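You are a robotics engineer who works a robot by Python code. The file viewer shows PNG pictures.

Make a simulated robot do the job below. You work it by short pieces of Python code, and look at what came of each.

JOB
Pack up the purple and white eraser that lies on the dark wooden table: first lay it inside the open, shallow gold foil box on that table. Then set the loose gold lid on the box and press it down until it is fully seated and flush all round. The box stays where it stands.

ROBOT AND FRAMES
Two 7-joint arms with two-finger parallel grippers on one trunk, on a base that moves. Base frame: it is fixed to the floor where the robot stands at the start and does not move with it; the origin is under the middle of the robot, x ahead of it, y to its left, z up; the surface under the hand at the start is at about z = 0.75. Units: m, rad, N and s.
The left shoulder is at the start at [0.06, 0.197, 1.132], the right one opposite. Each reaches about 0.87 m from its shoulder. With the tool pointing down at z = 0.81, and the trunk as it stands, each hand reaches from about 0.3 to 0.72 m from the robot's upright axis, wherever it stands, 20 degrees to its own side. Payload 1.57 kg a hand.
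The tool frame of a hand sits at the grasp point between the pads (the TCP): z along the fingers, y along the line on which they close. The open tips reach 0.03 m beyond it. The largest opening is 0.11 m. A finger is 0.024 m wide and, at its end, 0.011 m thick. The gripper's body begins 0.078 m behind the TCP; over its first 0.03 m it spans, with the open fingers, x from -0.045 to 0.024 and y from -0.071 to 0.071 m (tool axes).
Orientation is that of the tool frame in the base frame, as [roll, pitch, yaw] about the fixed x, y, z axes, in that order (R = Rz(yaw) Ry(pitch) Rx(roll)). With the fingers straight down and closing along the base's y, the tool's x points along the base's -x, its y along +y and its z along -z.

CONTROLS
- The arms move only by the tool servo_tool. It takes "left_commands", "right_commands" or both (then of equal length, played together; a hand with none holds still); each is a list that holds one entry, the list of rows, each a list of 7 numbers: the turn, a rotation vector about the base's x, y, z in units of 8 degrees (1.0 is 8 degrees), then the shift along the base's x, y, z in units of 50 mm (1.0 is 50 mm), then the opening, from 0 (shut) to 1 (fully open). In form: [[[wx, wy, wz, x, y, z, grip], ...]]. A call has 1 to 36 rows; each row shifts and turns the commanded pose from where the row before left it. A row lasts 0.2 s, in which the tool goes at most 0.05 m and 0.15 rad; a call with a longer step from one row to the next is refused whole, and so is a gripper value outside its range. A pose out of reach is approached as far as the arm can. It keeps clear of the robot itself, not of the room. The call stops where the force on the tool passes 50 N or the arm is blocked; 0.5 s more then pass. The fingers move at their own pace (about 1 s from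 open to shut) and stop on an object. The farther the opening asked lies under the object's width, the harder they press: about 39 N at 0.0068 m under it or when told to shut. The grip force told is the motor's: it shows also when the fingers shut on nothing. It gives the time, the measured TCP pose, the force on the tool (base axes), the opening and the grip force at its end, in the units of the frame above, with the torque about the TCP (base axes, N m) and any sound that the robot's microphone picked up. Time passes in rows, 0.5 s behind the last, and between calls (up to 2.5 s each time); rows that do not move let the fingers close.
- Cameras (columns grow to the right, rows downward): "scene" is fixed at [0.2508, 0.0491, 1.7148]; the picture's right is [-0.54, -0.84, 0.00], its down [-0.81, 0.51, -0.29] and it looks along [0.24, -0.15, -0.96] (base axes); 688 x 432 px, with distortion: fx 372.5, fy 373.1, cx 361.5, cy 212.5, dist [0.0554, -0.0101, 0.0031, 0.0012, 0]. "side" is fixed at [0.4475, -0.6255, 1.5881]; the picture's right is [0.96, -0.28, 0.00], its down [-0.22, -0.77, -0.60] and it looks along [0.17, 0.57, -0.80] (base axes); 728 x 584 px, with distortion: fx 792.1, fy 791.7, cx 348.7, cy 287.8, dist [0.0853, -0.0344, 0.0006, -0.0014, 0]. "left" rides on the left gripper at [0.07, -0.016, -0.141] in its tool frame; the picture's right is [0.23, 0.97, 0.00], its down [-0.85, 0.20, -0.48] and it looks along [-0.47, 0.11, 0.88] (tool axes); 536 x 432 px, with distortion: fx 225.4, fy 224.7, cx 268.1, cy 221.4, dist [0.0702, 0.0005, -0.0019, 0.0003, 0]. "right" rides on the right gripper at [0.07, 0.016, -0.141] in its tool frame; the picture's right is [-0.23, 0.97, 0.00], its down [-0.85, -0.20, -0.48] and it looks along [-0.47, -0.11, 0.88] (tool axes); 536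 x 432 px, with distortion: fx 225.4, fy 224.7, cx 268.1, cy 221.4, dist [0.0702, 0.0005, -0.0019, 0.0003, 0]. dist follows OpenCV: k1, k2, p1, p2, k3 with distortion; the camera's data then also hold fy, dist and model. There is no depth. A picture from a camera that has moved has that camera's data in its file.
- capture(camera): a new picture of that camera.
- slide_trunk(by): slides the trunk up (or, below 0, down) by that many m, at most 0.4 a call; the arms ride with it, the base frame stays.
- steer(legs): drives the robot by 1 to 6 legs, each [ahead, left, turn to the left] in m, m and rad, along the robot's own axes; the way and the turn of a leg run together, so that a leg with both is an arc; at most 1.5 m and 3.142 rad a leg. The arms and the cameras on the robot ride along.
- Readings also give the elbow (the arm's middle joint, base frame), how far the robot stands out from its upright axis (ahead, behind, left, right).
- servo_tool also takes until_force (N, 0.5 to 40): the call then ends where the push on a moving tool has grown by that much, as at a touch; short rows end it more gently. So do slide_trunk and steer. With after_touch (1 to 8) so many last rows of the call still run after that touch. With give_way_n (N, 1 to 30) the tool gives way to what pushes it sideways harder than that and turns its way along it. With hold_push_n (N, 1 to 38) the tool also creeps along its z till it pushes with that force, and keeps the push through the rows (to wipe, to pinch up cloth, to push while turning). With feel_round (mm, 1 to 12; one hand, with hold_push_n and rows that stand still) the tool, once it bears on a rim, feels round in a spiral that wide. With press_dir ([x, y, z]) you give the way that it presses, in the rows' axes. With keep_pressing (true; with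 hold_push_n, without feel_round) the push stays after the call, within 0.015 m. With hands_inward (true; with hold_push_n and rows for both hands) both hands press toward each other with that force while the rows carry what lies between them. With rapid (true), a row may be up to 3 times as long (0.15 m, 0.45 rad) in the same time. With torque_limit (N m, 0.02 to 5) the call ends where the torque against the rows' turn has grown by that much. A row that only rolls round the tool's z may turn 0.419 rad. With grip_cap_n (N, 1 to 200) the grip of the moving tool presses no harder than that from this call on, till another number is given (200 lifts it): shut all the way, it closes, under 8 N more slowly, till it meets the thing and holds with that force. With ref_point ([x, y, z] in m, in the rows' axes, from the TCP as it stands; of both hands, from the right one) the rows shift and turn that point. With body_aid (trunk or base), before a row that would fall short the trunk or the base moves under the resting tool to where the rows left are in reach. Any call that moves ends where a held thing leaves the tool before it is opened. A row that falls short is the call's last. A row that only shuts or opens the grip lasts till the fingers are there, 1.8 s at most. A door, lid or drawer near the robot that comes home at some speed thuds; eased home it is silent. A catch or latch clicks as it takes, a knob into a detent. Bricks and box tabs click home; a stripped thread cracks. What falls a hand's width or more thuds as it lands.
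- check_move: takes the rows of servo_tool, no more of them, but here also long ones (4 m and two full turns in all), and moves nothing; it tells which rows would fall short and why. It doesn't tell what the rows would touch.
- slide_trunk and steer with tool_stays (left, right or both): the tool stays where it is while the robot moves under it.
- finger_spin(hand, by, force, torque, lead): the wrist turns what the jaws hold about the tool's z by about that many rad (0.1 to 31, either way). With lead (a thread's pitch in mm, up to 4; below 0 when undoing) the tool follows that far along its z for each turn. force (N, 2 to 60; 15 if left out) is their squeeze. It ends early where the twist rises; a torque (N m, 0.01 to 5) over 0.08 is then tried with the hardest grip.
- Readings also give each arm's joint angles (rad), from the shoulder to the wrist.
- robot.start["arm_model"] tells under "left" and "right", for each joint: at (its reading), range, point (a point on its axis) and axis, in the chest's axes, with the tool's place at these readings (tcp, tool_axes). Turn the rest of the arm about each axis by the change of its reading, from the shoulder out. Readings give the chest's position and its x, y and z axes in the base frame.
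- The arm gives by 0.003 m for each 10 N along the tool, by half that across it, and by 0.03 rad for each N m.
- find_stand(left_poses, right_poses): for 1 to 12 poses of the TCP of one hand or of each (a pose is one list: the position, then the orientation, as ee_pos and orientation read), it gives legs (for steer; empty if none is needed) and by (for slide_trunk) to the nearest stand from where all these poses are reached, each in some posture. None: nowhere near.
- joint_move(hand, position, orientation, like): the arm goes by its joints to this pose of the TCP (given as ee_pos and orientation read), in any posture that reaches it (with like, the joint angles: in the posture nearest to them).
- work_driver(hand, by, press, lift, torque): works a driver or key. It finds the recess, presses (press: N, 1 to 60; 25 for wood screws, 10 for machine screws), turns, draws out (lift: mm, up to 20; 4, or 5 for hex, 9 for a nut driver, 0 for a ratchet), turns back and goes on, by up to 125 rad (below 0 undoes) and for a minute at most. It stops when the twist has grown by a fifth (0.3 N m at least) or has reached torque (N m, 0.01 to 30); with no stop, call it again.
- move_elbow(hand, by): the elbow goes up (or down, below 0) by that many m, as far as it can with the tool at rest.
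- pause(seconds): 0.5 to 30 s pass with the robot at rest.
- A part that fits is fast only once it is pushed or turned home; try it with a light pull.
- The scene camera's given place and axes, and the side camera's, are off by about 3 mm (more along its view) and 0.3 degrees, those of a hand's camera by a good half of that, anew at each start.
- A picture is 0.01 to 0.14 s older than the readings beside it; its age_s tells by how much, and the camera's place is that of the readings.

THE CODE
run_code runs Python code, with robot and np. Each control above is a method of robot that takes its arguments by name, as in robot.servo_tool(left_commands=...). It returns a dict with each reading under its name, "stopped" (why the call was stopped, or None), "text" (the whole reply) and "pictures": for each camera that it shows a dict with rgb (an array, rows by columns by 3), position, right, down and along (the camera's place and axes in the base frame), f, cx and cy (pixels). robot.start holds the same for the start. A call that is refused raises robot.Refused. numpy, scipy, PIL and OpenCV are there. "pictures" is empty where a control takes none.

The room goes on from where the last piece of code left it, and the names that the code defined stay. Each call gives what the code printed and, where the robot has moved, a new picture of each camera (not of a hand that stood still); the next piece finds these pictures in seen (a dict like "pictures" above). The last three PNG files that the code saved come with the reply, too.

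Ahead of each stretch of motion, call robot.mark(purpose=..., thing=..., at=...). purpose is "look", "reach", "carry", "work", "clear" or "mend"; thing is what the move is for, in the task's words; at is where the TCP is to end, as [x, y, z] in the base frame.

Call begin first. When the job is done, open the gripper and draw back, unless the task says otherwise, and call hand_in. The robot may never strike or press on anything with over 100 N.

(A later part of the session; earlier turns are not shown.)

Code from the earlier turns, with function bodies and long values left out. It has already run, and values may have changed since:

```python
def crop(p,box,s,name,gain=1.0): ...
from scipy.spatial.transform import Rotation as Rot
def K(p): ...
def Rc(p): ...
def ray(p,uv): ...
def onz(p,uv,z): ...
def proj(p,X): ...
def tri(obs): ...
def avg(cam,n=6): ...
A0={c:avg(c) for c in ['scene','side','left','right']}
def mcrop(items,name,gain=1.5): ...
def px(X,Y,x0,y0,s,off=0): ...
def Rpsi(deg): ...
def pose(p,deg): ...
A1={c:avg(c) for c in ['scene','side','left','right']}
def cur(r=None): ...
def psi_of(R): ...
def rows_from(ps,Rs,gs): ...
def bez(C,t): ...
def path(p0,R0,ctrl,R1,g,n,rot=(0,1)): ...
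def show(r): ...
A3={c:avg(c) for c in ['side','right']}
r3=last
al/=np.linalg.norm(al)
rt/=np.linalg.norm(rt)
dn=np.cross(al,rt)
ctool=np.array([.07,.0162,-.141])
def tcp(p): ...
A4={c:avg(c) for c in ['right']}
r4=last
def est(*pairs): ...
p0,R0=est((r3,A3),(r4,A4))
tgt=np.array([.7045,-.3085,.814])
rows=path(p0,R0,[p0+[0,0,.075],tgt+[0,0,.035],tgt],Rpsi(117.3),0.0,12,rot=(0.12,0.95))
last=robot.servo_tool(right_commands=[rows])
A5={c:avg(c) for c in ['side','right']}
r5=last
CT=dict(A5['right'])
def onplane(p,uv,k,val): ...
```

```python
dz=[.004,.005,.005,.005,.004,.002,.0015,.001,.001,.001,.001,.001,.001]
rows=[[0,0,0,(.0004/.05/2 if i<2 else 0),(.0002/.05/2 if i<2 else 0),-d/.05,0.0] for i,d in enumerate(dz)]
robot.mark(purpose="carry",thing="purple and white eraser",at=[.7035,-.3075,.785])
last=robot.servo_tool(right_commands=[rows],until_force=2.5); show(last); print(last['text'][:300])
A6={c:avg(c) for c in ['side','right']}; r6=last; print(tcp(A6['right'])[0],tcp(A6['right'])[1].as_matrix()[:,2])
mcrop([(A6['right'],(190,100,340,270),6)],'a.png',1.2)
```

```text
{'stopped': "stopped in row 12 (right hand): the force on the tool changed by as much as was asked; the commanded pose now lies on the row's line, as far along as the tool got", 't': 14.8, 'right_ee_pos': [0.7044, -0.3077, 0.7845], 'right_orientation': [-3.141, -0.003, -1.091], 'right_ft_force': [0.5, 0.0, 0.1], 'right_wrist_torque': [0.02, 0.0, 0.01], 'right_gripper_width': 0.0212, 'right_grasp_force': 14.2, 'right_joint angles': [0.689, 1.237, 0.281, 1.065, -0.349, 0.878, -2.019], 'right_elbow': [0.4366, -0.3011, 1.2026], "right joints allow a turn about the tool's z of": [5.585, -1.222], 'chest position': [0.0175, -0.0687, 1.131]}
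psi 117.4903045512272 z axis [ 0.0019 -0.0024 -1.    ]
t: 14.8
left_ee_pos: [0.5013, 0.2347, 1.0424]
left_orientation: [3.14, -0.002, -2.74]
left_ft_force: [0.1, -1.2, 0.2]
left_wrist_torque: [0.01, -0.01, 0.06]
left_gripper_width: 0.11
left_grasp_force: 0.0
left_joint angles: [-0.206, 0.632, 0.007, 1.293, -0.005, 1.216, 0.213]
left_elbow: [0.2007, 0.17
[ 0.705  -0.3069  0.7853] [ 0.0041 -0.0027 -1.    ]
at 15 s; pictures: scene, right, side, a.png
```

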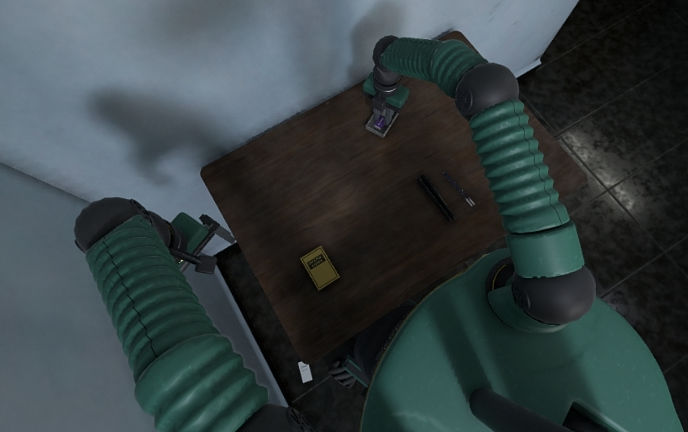

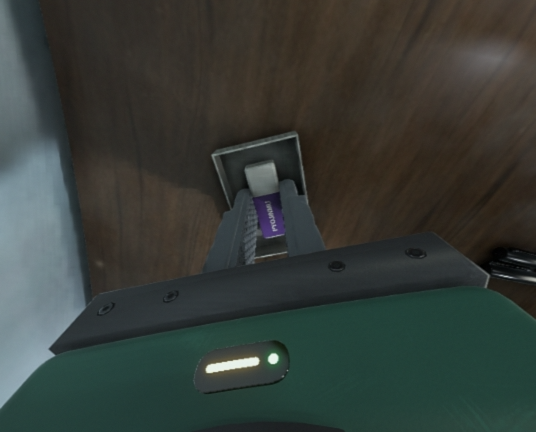

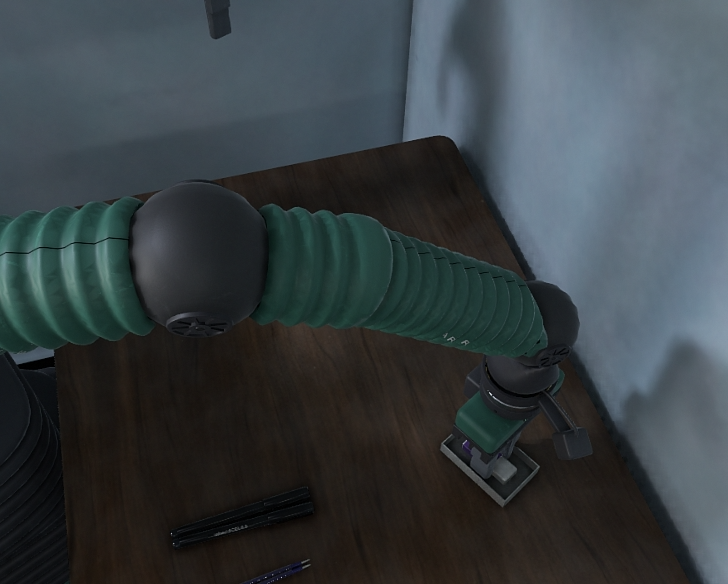

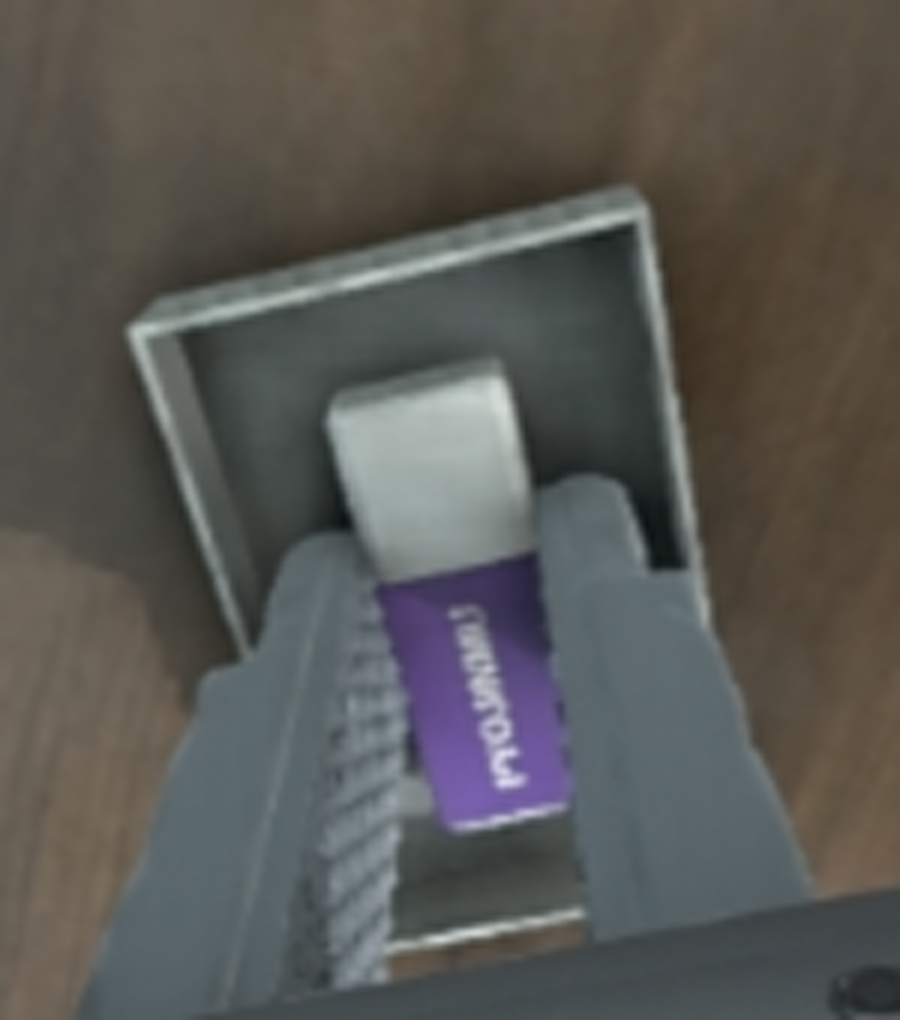

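```python
p0,R0=est((r6,A6))
tgt=np.array([.431,.064,.82])
g1=0.027/.11
up=[[0,0,0,0,0,0,g1],[0,0,0,0,0,.004/.05,g1],[0,0,0,0,0,.012/.05,g1],[0,0,0,0,0,.014/.05,g1],[0,0,0,0,0,.006/.05,g1]]
robot.mark(purpose="clear",thing="purple and white eraser",at=list(map(float,p0+[0,0,.036])))
last=robot.servo_tool(right_commands=[up]); show(last)
A7={c:avg(c) for c in ['side','right']}; r7=last; print(tcp(A7['right'])[0],tcp(A7['right'])[1].as_matrix()[:,2])
mcrop([(A7['right'],(190,100,340,270),6)],'a.png',1.2)
```

```text
{'stopped': None, 't': 16.3, 'right_ee_pos': [0.7066, -0.3077, 0.8206], 'right_orientation': [-3.14, -0.001, -1.091], 'right_ft_force': [0.7, -1.0, 0.5], 'right_wrist_torque': [-0.02, 0.0, 0.01], 'right_gripper_width': 0.0264, 'right_grasp_force': 0.0, 'right_joint angles': [0.696, 1.159, 0.293, 1.096, -0.337, 0.927, -2.021], 'right_elbow': [0.4339, -0.299, 1.2213], "right joints allow a turn about the tool's z of": [5.585, -1.222], 'chest position': [0.0176, -0.0687, 1.131]}
psi 117.49030455122717 z axis [ 0.0019 -0.0002 -1.    ]
[ 0.705  -0.3083  0.8217] [-0.0008 -0.0023 -1.    ]
at 16 s; pictures: scene, right, side, a.png
```

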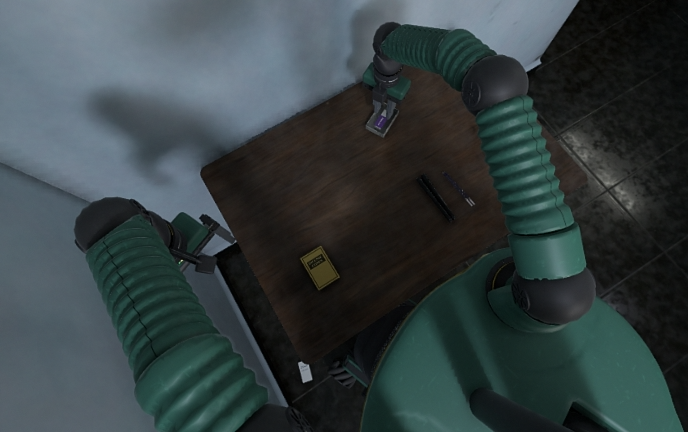

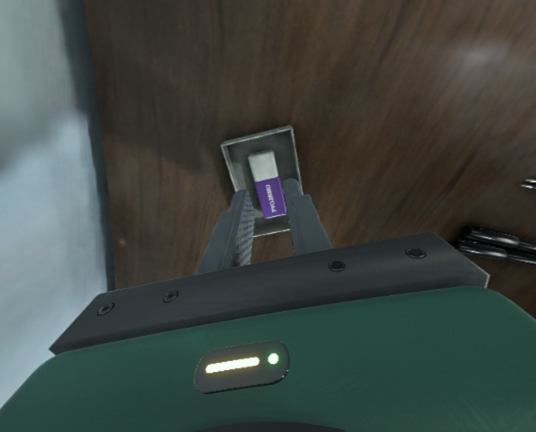

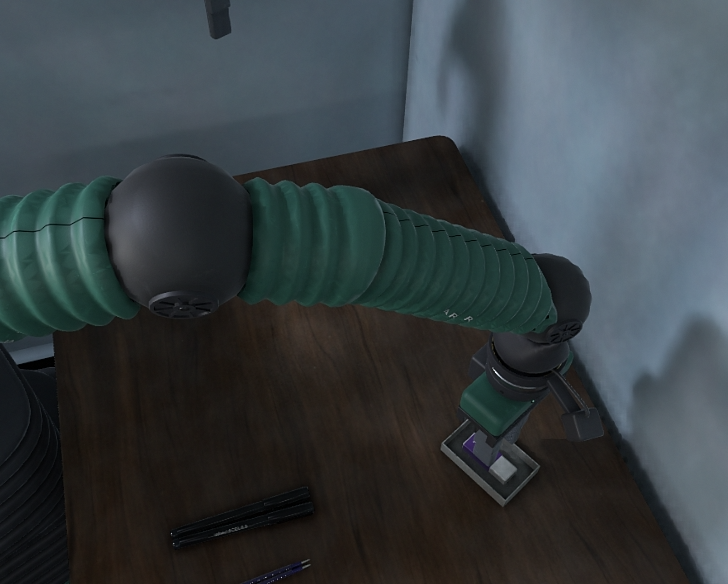

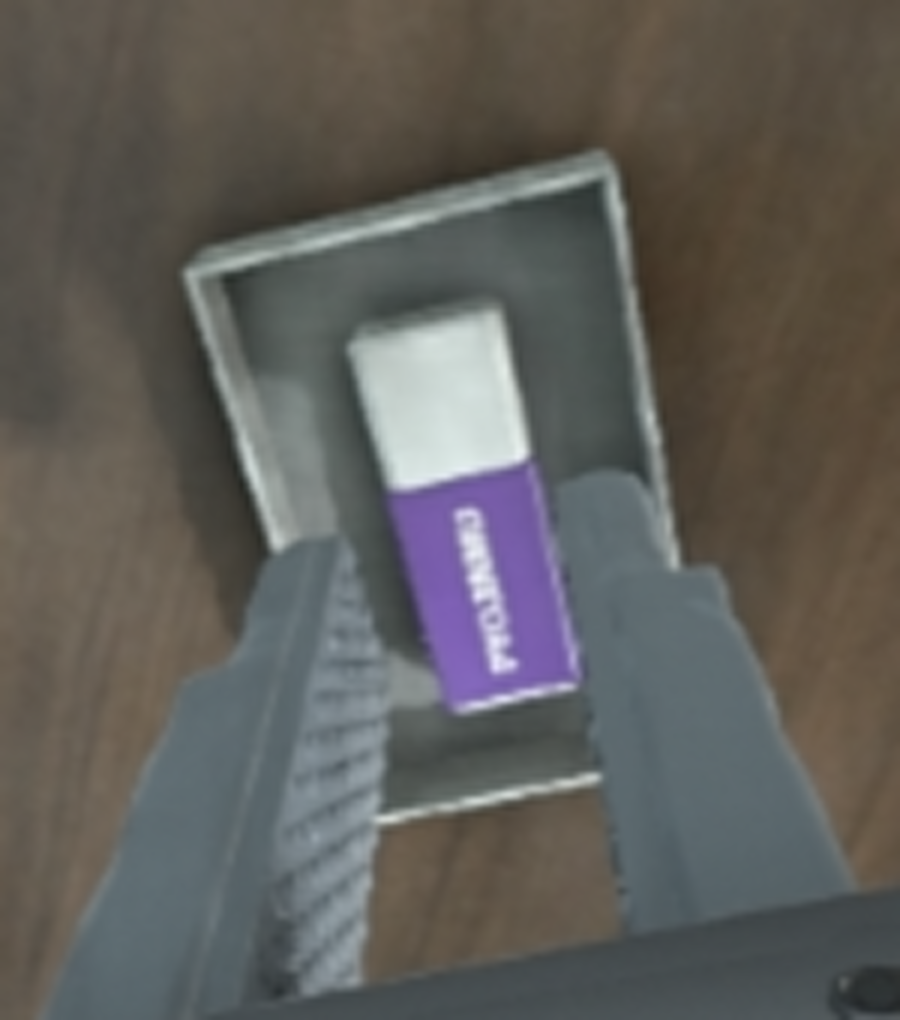

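```python
p0,R0=est((r7,A7)); _,R0=est((r5,A5),(r6,A6),(r7,A7))
tgt=np.array([.431,.064,.818])
rows=path(p0,R0,[p0+[-.03,.04,.04],tgt+[.02,-.03,.05],tgt],Rpsi(179.8),lambda u:0.24 if u<0.15 else 0.78,18,rot=(0.05,0.92))
print(robot.check_move(right_commands=[rows])['text'])
robot.mark(purpose="reach",thing="loose gold lid",at=[.431,.064,.784])
last=robot.servo_tool(right_commands=[rows]); show(last)
A8={c:avg(c) for c in ['side','right','left','scene']}; r8=last; print(tcp(A8['right'])[0],tcp(A8['right'])[1].as_matrix()[:,2])
mcrop([(A8['right'],(190,100,340,270),6)],'a.png',1.2)
```

```text
max step 0.04106411177242754 0.10883937618943086
every row is in reach
{'stopped': None, 't': 20.9, 'right_ee_pos': [0.4296, 0.0627, 0.8186], 'right_orientation': [-3.138, 0.001, -0.008], 'right_ft_force': [0.6, 0.4, 0.2], 'right_wrist_torque': [-0.03, 0.03, 0.02], 'right_gripper_width': 0.086, 'right_grasp_force': 0.0, 'right_joint angles': [-0.038, 0.826, 0.429, 1.944, -0.67, 0.513, -1.791], 'right_elbow': [0.3641, -0.1063, 1.319], "right joints allow a turn about the tool's z of": [2.443, -1.571], 'chest position': [0.0166, -0.0657, 1.1315]}
psi 179.54163376389533 z axis [-0.001   0.0036 -1.    ]
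[0.4296 0.0636 0.8197] [ 0.0005  0.0023 -1.    ]
at 21 s; pictures: scene, right, side, a.png
```

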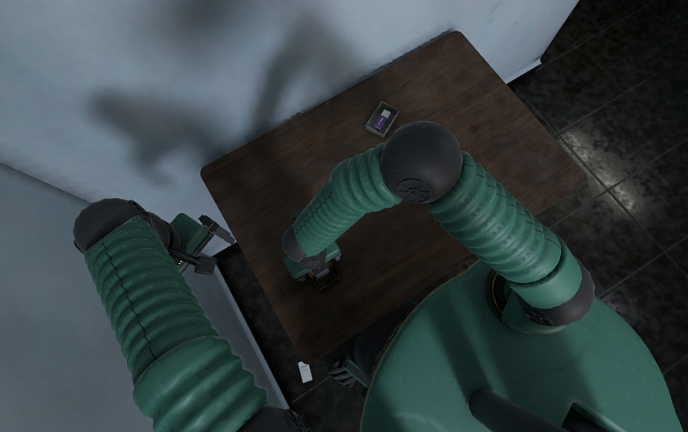

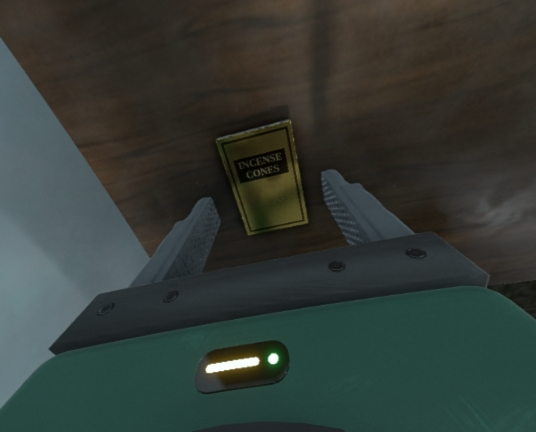

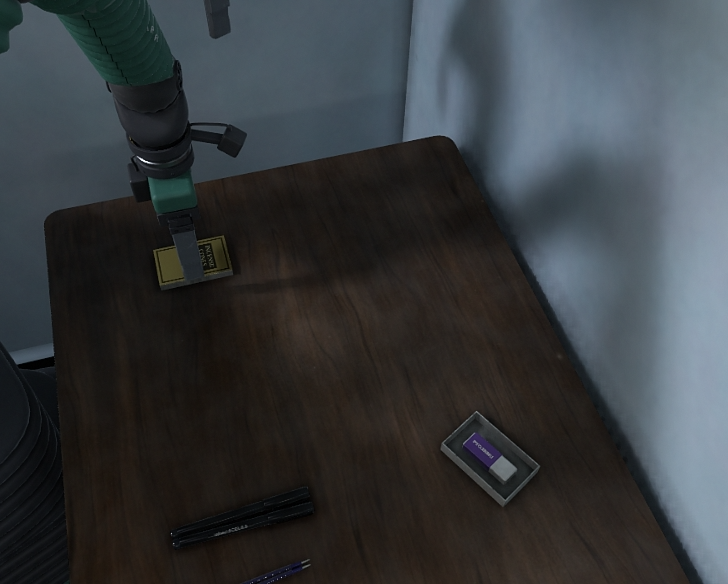

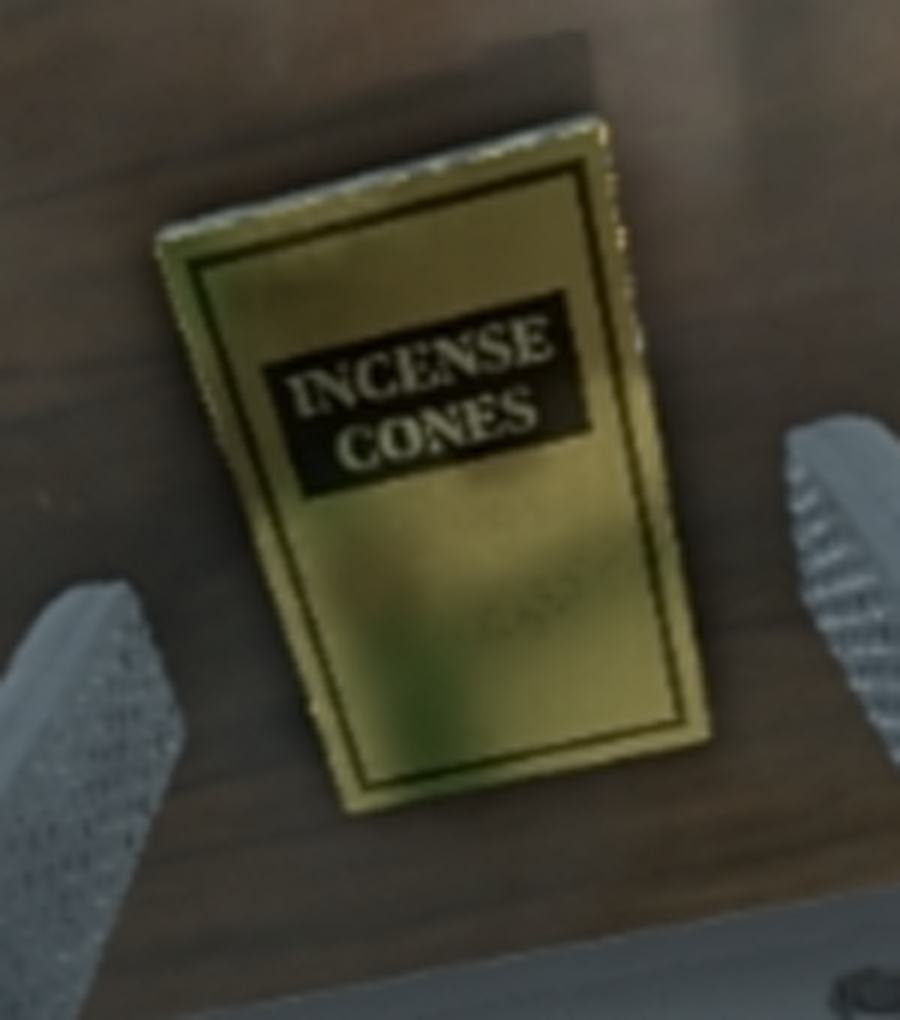

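```python
from scipy.ndimage import map_coordinates, gaussian_filter1d
from scipy.optimize import least_squares
def samp(img,uv): return map_coordinates(img,[uv[:,1],uv[:,0]],order=3,mode='nearest')
def lin(p): return ((p['rgb']/255.)**2.2).mean(2)
def linepts(img,a,b,kind,half=2.5,t=(0.1,0.9),n=30):
    a=np.array(a,float);b=np.array(b,float);d=(b-a)/np.linalg.norm(b-a);nn=np.array([-d[1],d[0]])
    s=np.arange(-half,half+.01,.05);out=[]
    for u in np.linspace(*t,n):
        c=a+(b-a)*u
        pr=np.mean([samp(img,c+d*k+s[:,None]*nn) for k in (-1,0,1)],0)
        pr=gaussian_filter1d(pr,6)
        if kind=='dark': i=np.argmax(np.gradient(np.gradient(gaussian_filter1d(pr,8)))[12:-12])+12
        elif kind=='bright': i=np.argmin(np.gradient(np.gradient(gaussian_filter1d(pr,8)))[12:-12])+12
        elif kind=='up': i=np.argmax(np.gradient(pr))
        else: i=np.argmin(np.gradient(pr))
        out.append(c+s[i]*nn)
    return np.array(out)
def gray(p): return p['rgb'].mean(2)
def lidpts(p,cs):
    g=gray(p); return [linepts(g,cs[i],cs[(i+1)%4],'dark',half=2.0,n=20) for i in range(4)]
cs=[px(*a,190,100,6) for a in [(195,266),(581,165),(680,720),(365,787)]]
LP8=lidpts(A8['right'],cs)
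co=[px(*a,190,100,6) for a in [(155,245),(607,125),(712,738),(348,815)]]
LE8=[linepts(gray(A8['right']),co[i],co[(i+1)%4],'up',half=1.5,n=20) for i in range(4)]
for z in (.051,.054,.057):
  for PP in (LP8,LE8):
    Q=[np.array([onplane(CT,u,2,z) for u in pts]) for pts in PP]
    f=[np.polyfit(Q[i][:,1 if i%2==0 else 0],Q[i][:,0 if i%2==0 else 1],1) for i in range(4)]
    print(z,np.array(f).ravel(),'centre',(f[0][1]+f[2][1])/2,(f[1][1]+f[3][1])/2,'size',f[0][1]-f[2][1],f[1][1]-f[3][1])
mcrop([(A0['side'],(145,225,245,300),10)],'a.png',1.8)
mcrop([(A8['side'],(430,400,550,515),8)],'b.png',1.5)
mcrop([(A8['left'],(130,0,300,130),6)],'c.png',1.5)
```

```text
0.051 [ 0.0104  0.0465 -0.0102  0.0256  0.0104 -0.0383 -0.0098 -0.0275] centre 0.00409335100428301 -0.0009947887106232355 size 0.08486824518687952 0.053107160641614526
0.051 [ 0.0109  0.0508 -0.0082  0.0296  0.0069 -0.0424 -0.0144 -0.0316] centre 0.004195518273199816 -0.0009876626707694385 size 0.09318604448892326 0.06117739048334146
0.054 [ 0.0104  0.0462 -0.0102  0.0257  0.0104 -0.04   -0.0098 -0.0282] centre 0.003066181503210523 -0.0012744090182687136 size 0.08619430844730043 0.053936568590455515
0.054 [ 0.0109  0.0505 -0.0082  0.0298  0.0069 -0.0442 -0.0144 -0.0323] centre 0.0031695665995513135 -0.001268576418526103 size 0.09464309332103091 0.06214001725170151
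0.057 [ 0.0104  0.0458 -0.0102  0.0258  0.0104 -0.0417 -0.0098 -0.0289] centre 0.002039012002138036 -0.0015540293259142055 size 0.0875203717077214 0.05476597653929652
0.057 [ 0.0109  0.0502 -0.0082  0.03    0.0069 -0.0459 -0.0144 -0.0331] centre 0.0021436149259028044 -0.001549490166282792 size 0.0961001421531385 0.06310264402006158
at 21 s; pictures: a.png, b.png, c.png
```

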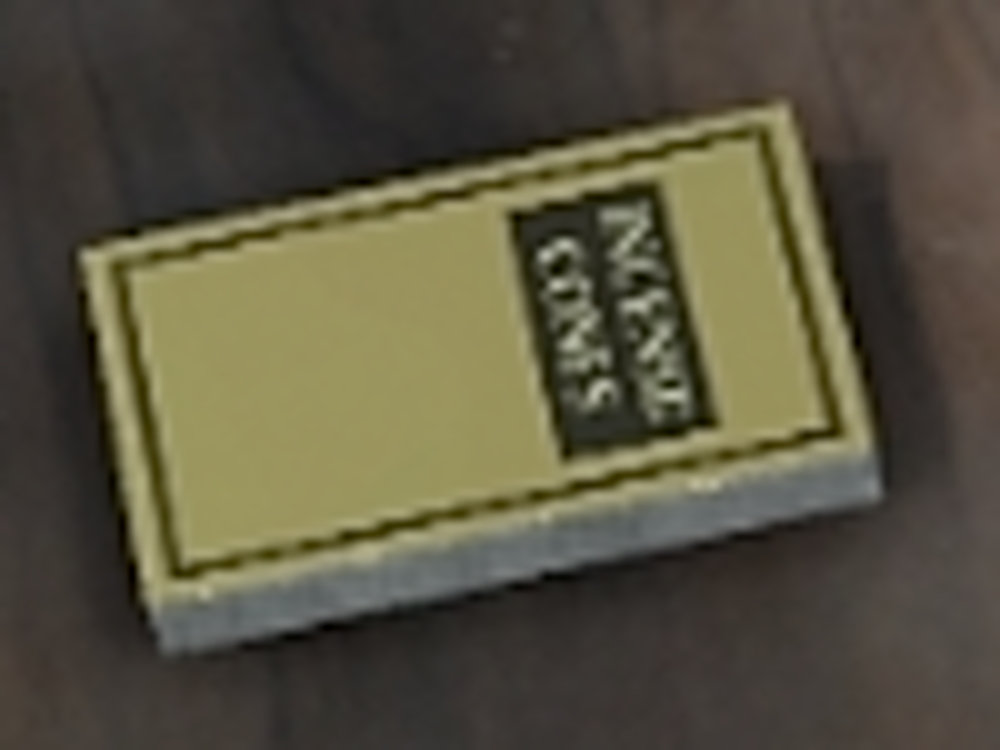

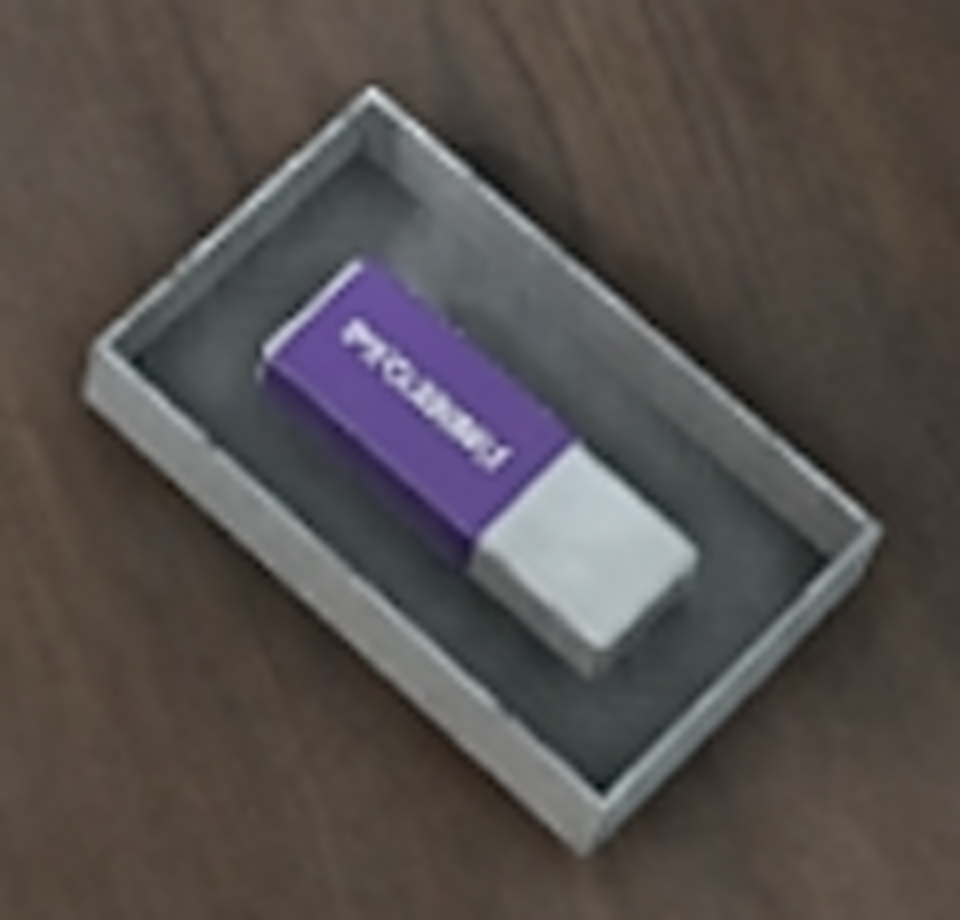

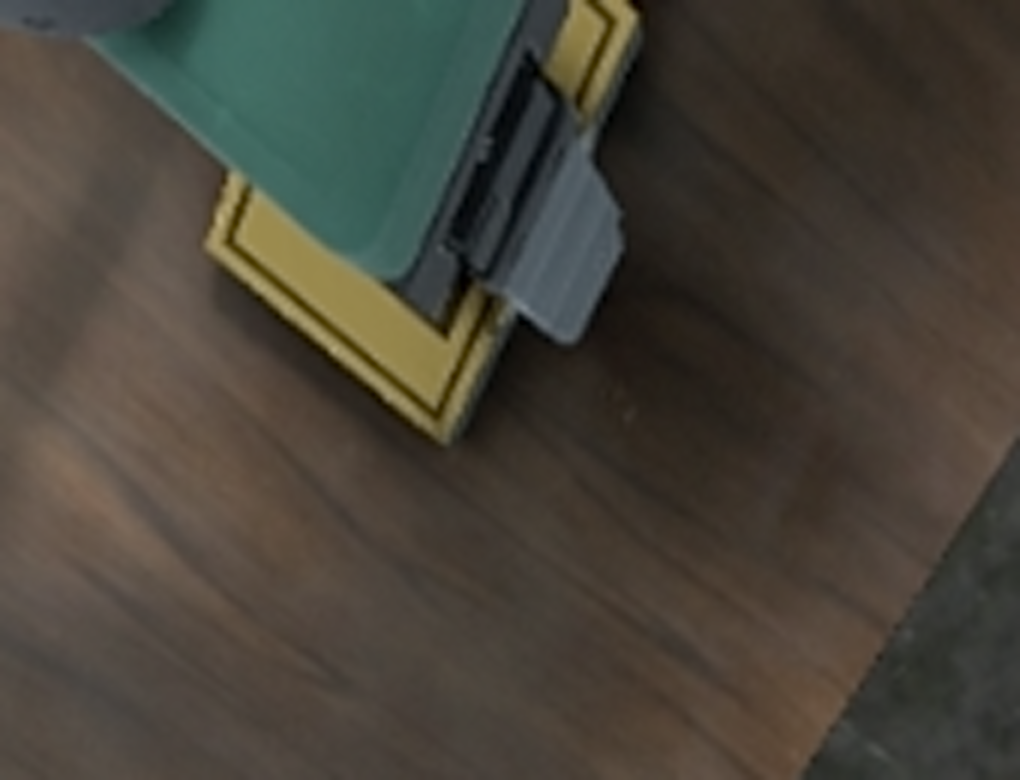

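```python
p0,R0=est((r8,A8))
c=p0+R0.apply([.0026,-.0011,.0555]); tgt=np.array([c[0],c[1],.7838]); print(c)
rows=path(p0,R0,[[tgt[0],tgt[1],.805],tgt],Rpsi(psi_of(R0)+0.58),0.70,6,rot=(0,0.7))
robot.mark(purpose="reach",thing="loose gold lid",at=list(map(float,tgt)))
last=robot.servo_tool(right_commands=[rows]); show(last)
A9={c:avg(c) for c in ['side','right']}; r9=last; print(tcp(A9['right'])[0],tcp(A9['right'])[1].as_matrix()[:,2])
mcrop([(A9['right'],(190,100,340,270),6)],'a.png',1.5)
mcrop([(A9['side'],(145,225,245,300),10)],'b.png',1.8)
```

```text
[0.4322 0.0644 0.7637]
max step 0.008880635592152164 0.0036822693946269363
{'stopped': None, 't': 22.4, 'right_ee_pos': [0.4336, 0.0641, 0.7819], 'right_orientation': [-3.139, 0.002, 0.001], 'right_ft_force': [1.0, 1.4, -0.4], 'right_wrist_torque': [0.0, 0.0, -0.03], 'right_gripper_width': 0.0779, 'right_grasp_force': 0.0, 'right_joint angles': [-0.08, 0.922, 0.375, 1.897, -0.716, 0.457, -1.768], 'right_elbow': [0.3746, -0.0913, 1.2946], "right joints allow a turn about the tool's z of": [2.443, -1.571], 'chest position': [0.0166, -0.0656, 1.1315]}
psi -179.94270422048692 z axis [-0.002   0.0026 -1.    ]
[0.4315 0.0659 0.7846] [-0.002   0.0039 -1.    ]
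at 22 s; pictures: scene, right, side, a.png, b.png
```

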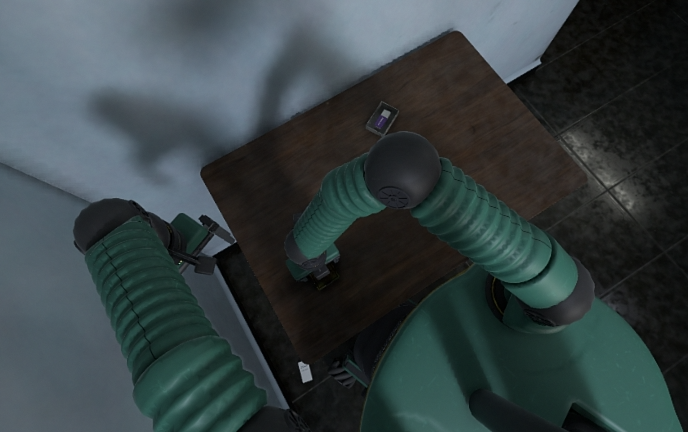

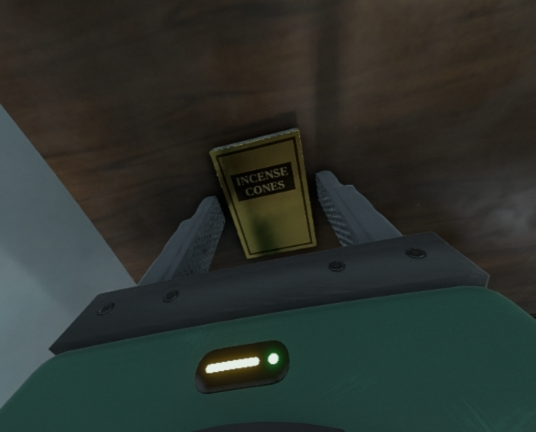

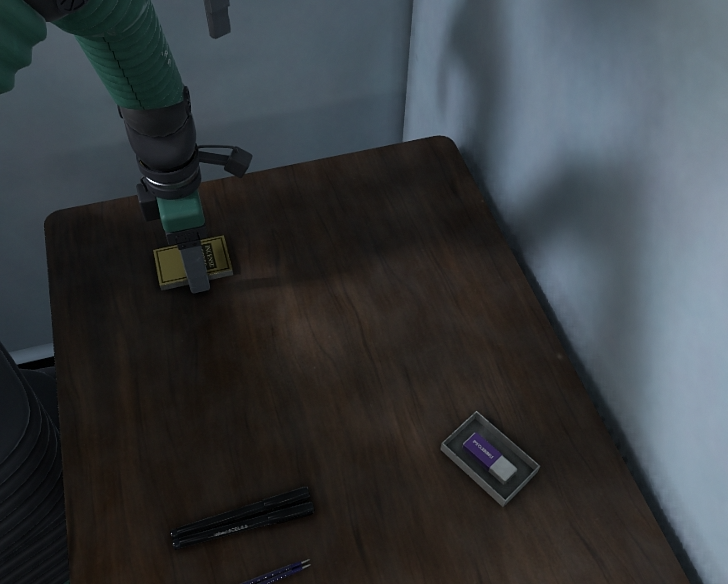

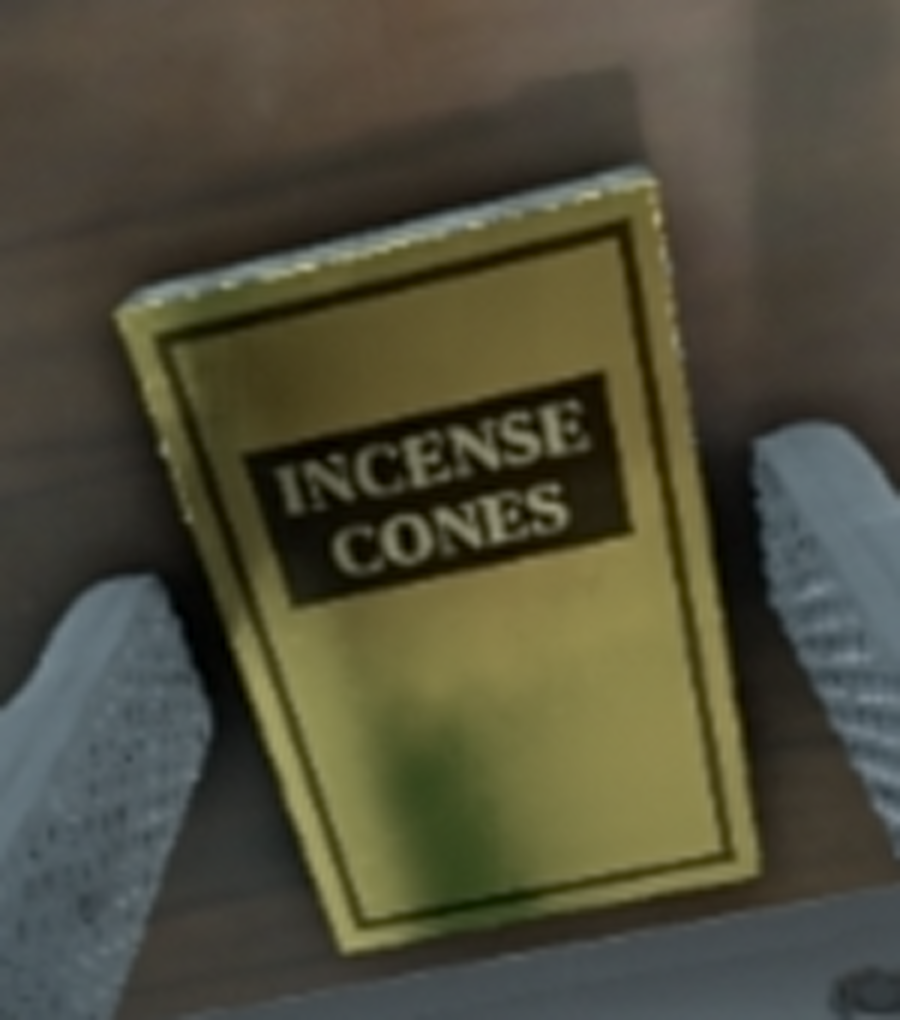

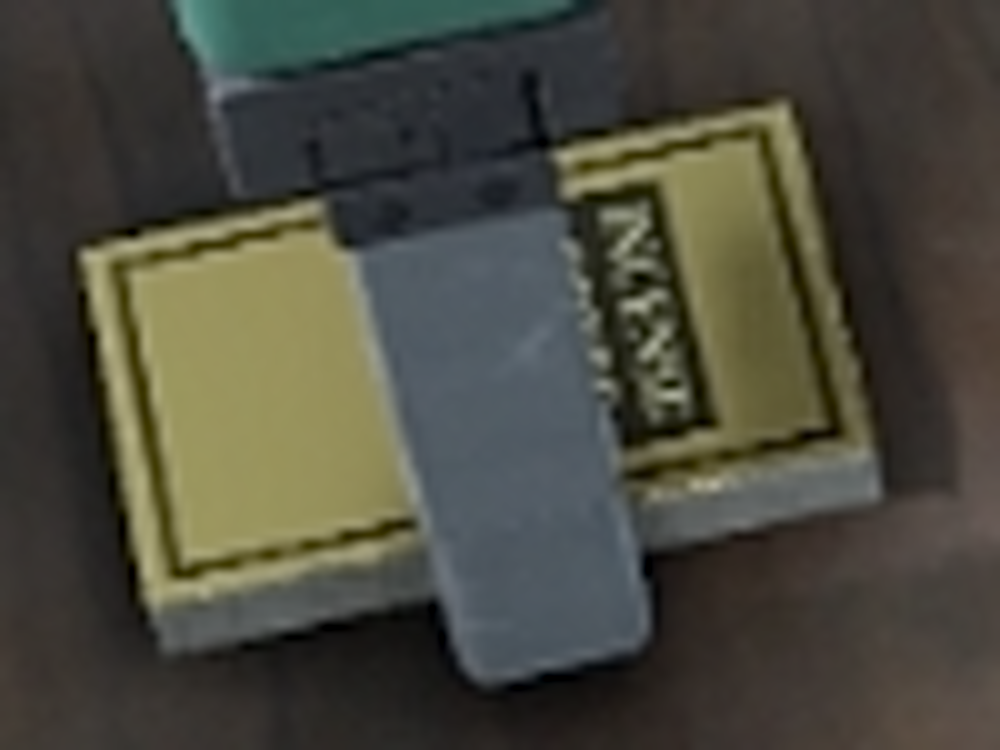

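```python
def lidfit(p,cs,co,zs):
    LP=lidpts(p,cs); LE=[linepts(gray(p),co[i],co[(i+1)%4],'up',half=1.5,n=20) for i in range(4)]
    for z in zs:
      for PP in (LP,LE):
        Q=[np.array([onplane(CT,u,2,z) for u in pts]) for pts in PP]
        f=[np.polyfit(Q[i][:,1 if i%2==0 else 0],Q[i][:,0 if i%2==0 else 1],1) for i in range(4)]
        print(z,np.array(f).ravel(),'centre',np.array([(f[0][1]+f[2][1])/2,(f[1][1]+f[3][1])/2]),'size',np.array([f[0][1]-f[2][1],f[1][1]-f[3][1]]))
    return LP,LE
cs=[px(*a,190,100,6) for a in [(163,338),(626,227),(731,855),(360,923)]]
co=[px(*a,190,100,6) for a in [(114,315),(657,180),(763,875),(342,956)]]
LP9,LE9=lidfit(A9['right'],cs,co,(.018,.020,.022))
robot.mark(purpose="reach",thing="loose gold lid",at=list(map(float,tgt)))
last=robot.servo_tool(right_commands=[[[0,0,0,0,0,0,0.0]]],grip_cap_n=18); show(last)
A10={c:avg(c) for c in ['side','right']}; r10=last; print(tcp(A10['right'])[0],tcp(A10['right'])[1].as_matrix()[:,2])
LP10,LE10=lidfit(A10['right'],cs,co,(.020,))
mcrop([(A10['right'],(190,100,340,270),6)],'a.png',1.5)
```

```text
0.018 [-0.002   0.0434  0.0009  0.0273  0.0017 -0.0424 -0.0013 -0.0264] centre [0.0005 0.0004] size [0.0858 0.0538]
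0.018 [ 0.0077  0.0477  0.0023  0.0313  0.0019 -0.0465 -0.0024 -0.0305] centre [0.0006 0.0004] size [0.0942 0.0618]
0.02 [-0.002   0.0431  0.0009  0.0275  0.0017 -0.0438 -0.0013 -0.027 ] centre [-0.0004  0.0003] size [0.0869 0.0545]
0.02 [ 0.0077  0.0474  0.0023  0.0315  0.0019 -0.048  -0.0024 -0.0311] centre [-0.0003  0.0002] size [0.0954 0.0626]
0.022 [-0.002   0.0428  0.0009  0.0276  0.0017 -0.0452 -0.0013 -0.0275] centre [-0.0012  0.0001] size [0.088  0.0551]
0.022 [ 0.0077  0.0472  0.0023  0.0317  0.0019 -0.0494 -0.0024 -0.0317] centre [-0.0011  0.    ] size [0.0966 0.0634]
{'stopped': None, 't': 24.1, 'right_ee_pos': [0.4335, 0.0638, 0.7815], 'right_orientation': [-3.141, 0.006, 0.009], 'right_ft_force': [-0.3, 0.4, -0.7], 'right_mean force': [-0.18, 0.29, 0.01], 'right_wrist_torque': [-0.02, 0.02, 0.01], 'right_gripper_width': 0.0613, 'right_grasp_force': 18.3, 'right_joint angles': [-0.075, 0.927, 0.38, 1.892, -0.714, 0.464, -1.778], 'right_elbow': [0.3773, -0.0895, 1.2936], "right joints allow a turn about the tool's z of": [2.443, -1.571], 'chest position': [0.0167, -0.0657, 1.1315]}
psi -179.48433798438225 z axis [-0.006   0.0005 -1.    ]
[0.4306 0.0646 0.7853] [-0.0049 -0.0029 -1.    ]
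0.02 [-0.0053  0.0434  0.0028  0.0272 -0.0018 -0.0436  0.0033 -0.0274] centre [-0.0001 -0.0001] size [0.0871 0.0547]
0.02 [ 0.025   0.0468  0.0029  0.0313 -0.0001 -0.0478  0.0007 -0.0313] centre [-0.0005 -0.    ] size [0.0946 0.0626]
at 24 s; pictures: scene, right, side, a.png
```

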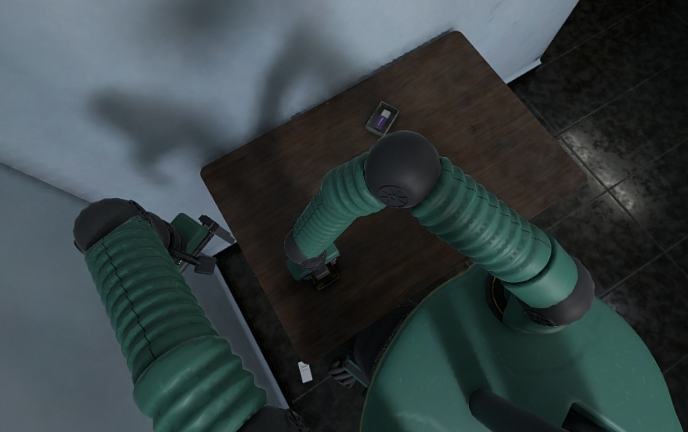

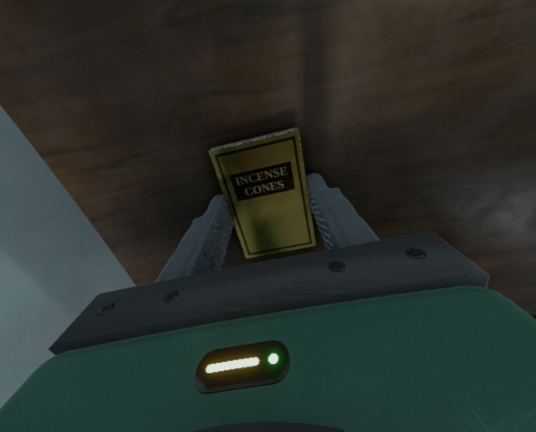

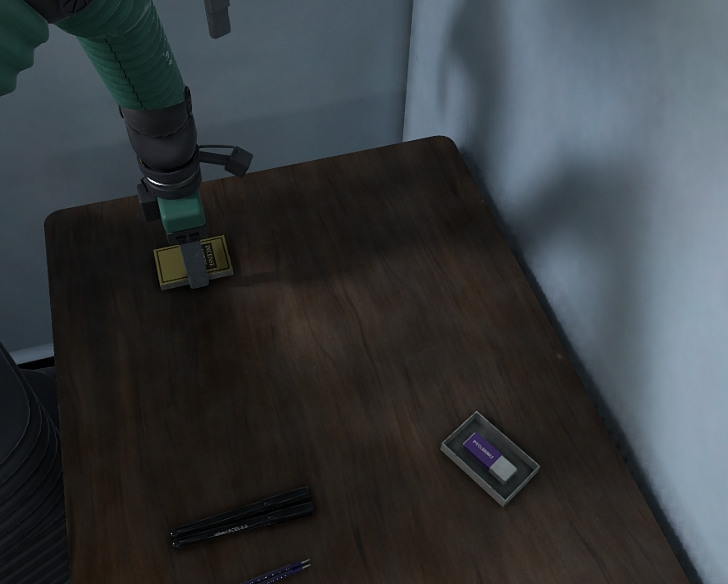

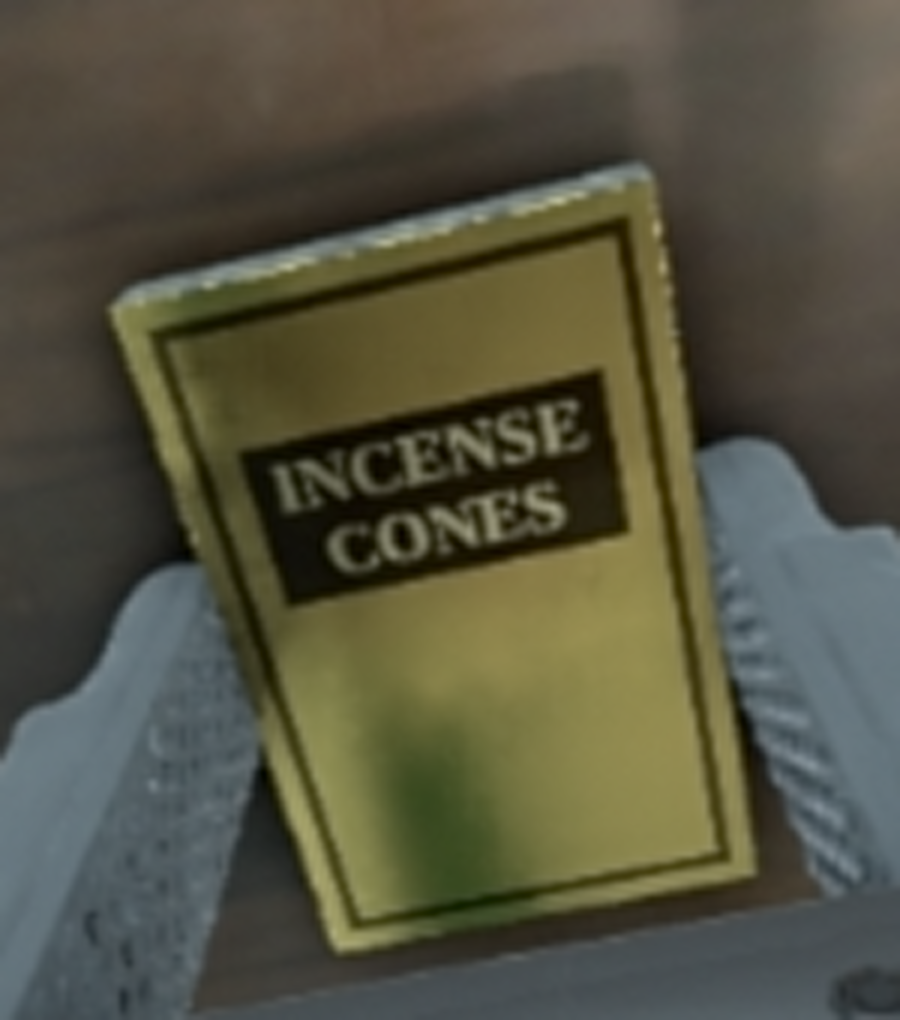

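```python
# side camera: outer sizes of box and lid
g=gray(A0['side'])
sdc=[px(*a,425,395,8) for a in [(412,135),(912,572),(638,843),(140,386)]]
for A in (A0,A1,A8):
    g=gray(A['side'])
    PP=[linepts(g,sdc[i],sdc[(i+1)%4],'bright',half=2,n=25) for i in range(4)]
    Q=[np.array([onz(A['side'],u,.768) for u in pts]) for pts in PP]
    a=np.radians(117.3);ex=np.array([np.cos(a),np.sin(a),0]);ey=np.array([-np.sin(a),np.cos(a),0]);c0=np.array([.703,-.306,.768])
    f=[np.polyfit((Q[i]-c0)@(ex if i%2==0 else ey),(Q[i]-c0)@(ey if i%2==0 else ex),1) for i in range(4)]
    print(np.array(f).ravel(),f[2][1]-f[0][1],f[3][1]-f[1][1])
sdl=[px(*a,145,225,10) for a in [(120,268),(762,130),(835,432),(180,575)]]
PP=lidpts(A0['side'],sdl);Q=[np.array([onz(A0['side'],u,.7635) for u in pts]) for pts in PP]
print('lid line size',Q[0][:,1].mean()-Q[2][:,1].mean(),Q[1][:,0].mean()-Q[3][:,0].mean())
# hand camera
def segs(p,S,kind='bright',half=1.8):
    g=gray(p); return [linepts(g,px(*a,190,100,6),px(*b,190,100,6),kind,half=half,n=20) for a,b in S]
S5=[((175,290),(606,184)),((606,184),(665,555)),((438,838),(402,843)),((268,580),(175,290))]
S6=[((136,334),(645,210)),((645,210),(694,565)),((582,912),(392,948)),((250,650),(136,334))]
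S7=[((192,274),(612,168)),((612,168),(660,490)),((600,778),(382,821)),((272,545),(192,274))]
BP={}
for nm,A,S,z in (('5',A5,S5,.0462),('6',A6,S6,.017),('7',A7,S7,.053)):
    PP=segs(A['right'],S);BP[nm]=PP
    Q=[np.array([onplane(CT,u,2,z) for u in pts]) for pts in PP]
    f=[np.polyfit(Q[i][:,1 if i%2==0 else 0],Q[i][:,0 if i%2==0 else 1],1) for i in range(4)]
    m=[Q[i][:,0 if i%2==0 else 1].mean() for i in range(4)]
    print(nm,np.array(f)[:,0],np.array(m),'centre',np.array([m[0]+m[2],m[1]+m[3]])/2,'size',np.array([m[0]-m[2],m[1]-m[3]]))
```

```text
[-0.0029 -0.0291  0.0055 -0.0449 -0.005   0.0287  0.0045  0.0459] 0.05775832621292801 0.09079268665808038
[-0.0036 -0.0291  0.0055 -0.0449 -0.004   0.0286  0.0047  0.0459] 0.057730783054032994 0.09078825825804518
[-0.0026 -0.0297  0.0031 -0.0449 -0.0036  0.0281  0.003   0.0459] 0.05781758670092134 0.09077378432457744
lid line size 0.05397412289315619 0.08652410659108195
5 [-0.0044  0.0051 -0.0755  0.0036] [ 0.0444  0.028  -0.047  -0.0303] centre [-0.0013 -0.0012] size [0.0915 0.0583]
6 [-0.0033  0.005  -0.0034  0.0024] [ 0.0448  0.0294 -0.0466 -0.0289] centre [-0.0009  0.0002] size [0.0914 0.0582]
7 [-0.0009  0.0033 -0.0043  0.0034] [ 0.0449  0.0291 -0.0464 -0.0292] centre [-0.0007 -0.0001] size [0.0913 0.0583]
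at 24 s; pictures: none, as the robot has not moved
```

```python
p0,R0=est((r9,A9),(r10,A10)); print(p0,psi_of(R0),R0.as_matrix()[:,2])
p7,R7=est((r6,A6),(r7,A7)); print(p7,psi_of(R7),R7.as_matrix()[:,2])
tgt=p7+R7.apply([-.0007,.0001,0]); tgt[2]=.810
rows=path(p0,R0,[p0+[0,0,.10],tgt+[-.005,.005,.07],tgt],Rpsi(psi_of(R7)),0.0,20,rot=(0.1,0.9))
print((p0+np.cumsum(np.array(rows)[:,3:6],0)*.05)[[0,1,2,3,9,14,15,16,17,18,19]])
print(robot.check_move(right_commands=[rows])['text'])
robot.mark(purpose="carry",thing="loose gold lid",at=[float(tgt[0]),float(tgt[1]),.80])
last=robot.servo_tool(right_commands=[rows]); show(last)
A11={c:avg(c) for c in ['side','right','scene']}; r11=last; print(tcp(A11['right'])[0],tcp(A11['right'])[1].as_matrix()[:,2])
LP11,LE11=lidfit(A11['right'],cs,co,(.020,))
mcrop([(A11['right'],(190,100,340,270),6)],'a.png',1.3)
mcrop([(A11['side'],(430,400,550,515),8)],'b.png',1.5)
```

```text
[0.4323 0.0646 0.7833] -179.74901864263916 [-0.0037  0.001  -1.    ]
[ 0.7053 -0.3077  0.803 ] 117.44145325951206 [ 0.0018 -0.0019 -1.    ]
max step 0.03931379826462474 0.10693264276841914
[[ 0.4324  0.0645  0.7864]
 [ 0.4337  0.0627  0.7953]
 [ 0.4385  0.0562  0.8079]
 [ 0.4479  0.0432  0.8208]
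 [ 0.5645 -0.1164  0.8603]
 [ 0.669  -0.2589  0.8462]
 [ 0.6835 -0.2786  0.8389]
 [ 0.6947 -0.2937  0.8303]
 [ 0.7017 -0.3031  0.821 ]
 [ 0.7045 -0.3066  0.813 ]
 [ 0.7048 -0.3071  0.81  ]]
every row is in reach
{'stopped': None, 't': 29.3, 'right_ee_pos': [0.7052, -0.3066, 0.8109], 'right_orientation': [-3.141, -0.002, -1.089], 'right_ft_force': [0.3, 0.4, 0.1], 'right_wrist_torque': [-0.02, 0.01, 0.02], 'right_gripper_width': 0.0613, 'right_grasp_force': 19.0, 'right_joint angles': [0.702, 1.182, 0.304, 1.096, -0.36, 0.908, -2.009], 'right_elbow': [0.4354, -0.3037, 1.2181], "right joints allow a turn about the tool's z of": [5.585, -1.222], 'chest position': [0.0164, -0.0681, 1.1302]}
psi 117.60489611025338 z axis [ 0.0015 -0.0015 -1.    ]
[ 0.7045 -0.3052  0.8105] [ 0.0031 -0.0012 -1.    ]
0.02 [-0.0059  0.0435  0.0042  0.0272 -0.0017 -0.0436  0.003  -0.0274] centre [-0.0001 -0.0001] size [0.0871 0.0547]
0.02 [-0.005   0.0463  0.0041  0.0318 -0.0006 -0.0478 -0.0033 -0.0312] centre [-0.0007  0.0003] size [0.0941 0.063 ]
at 29 s; pictures: scene, right, side, a.png, b.png
```

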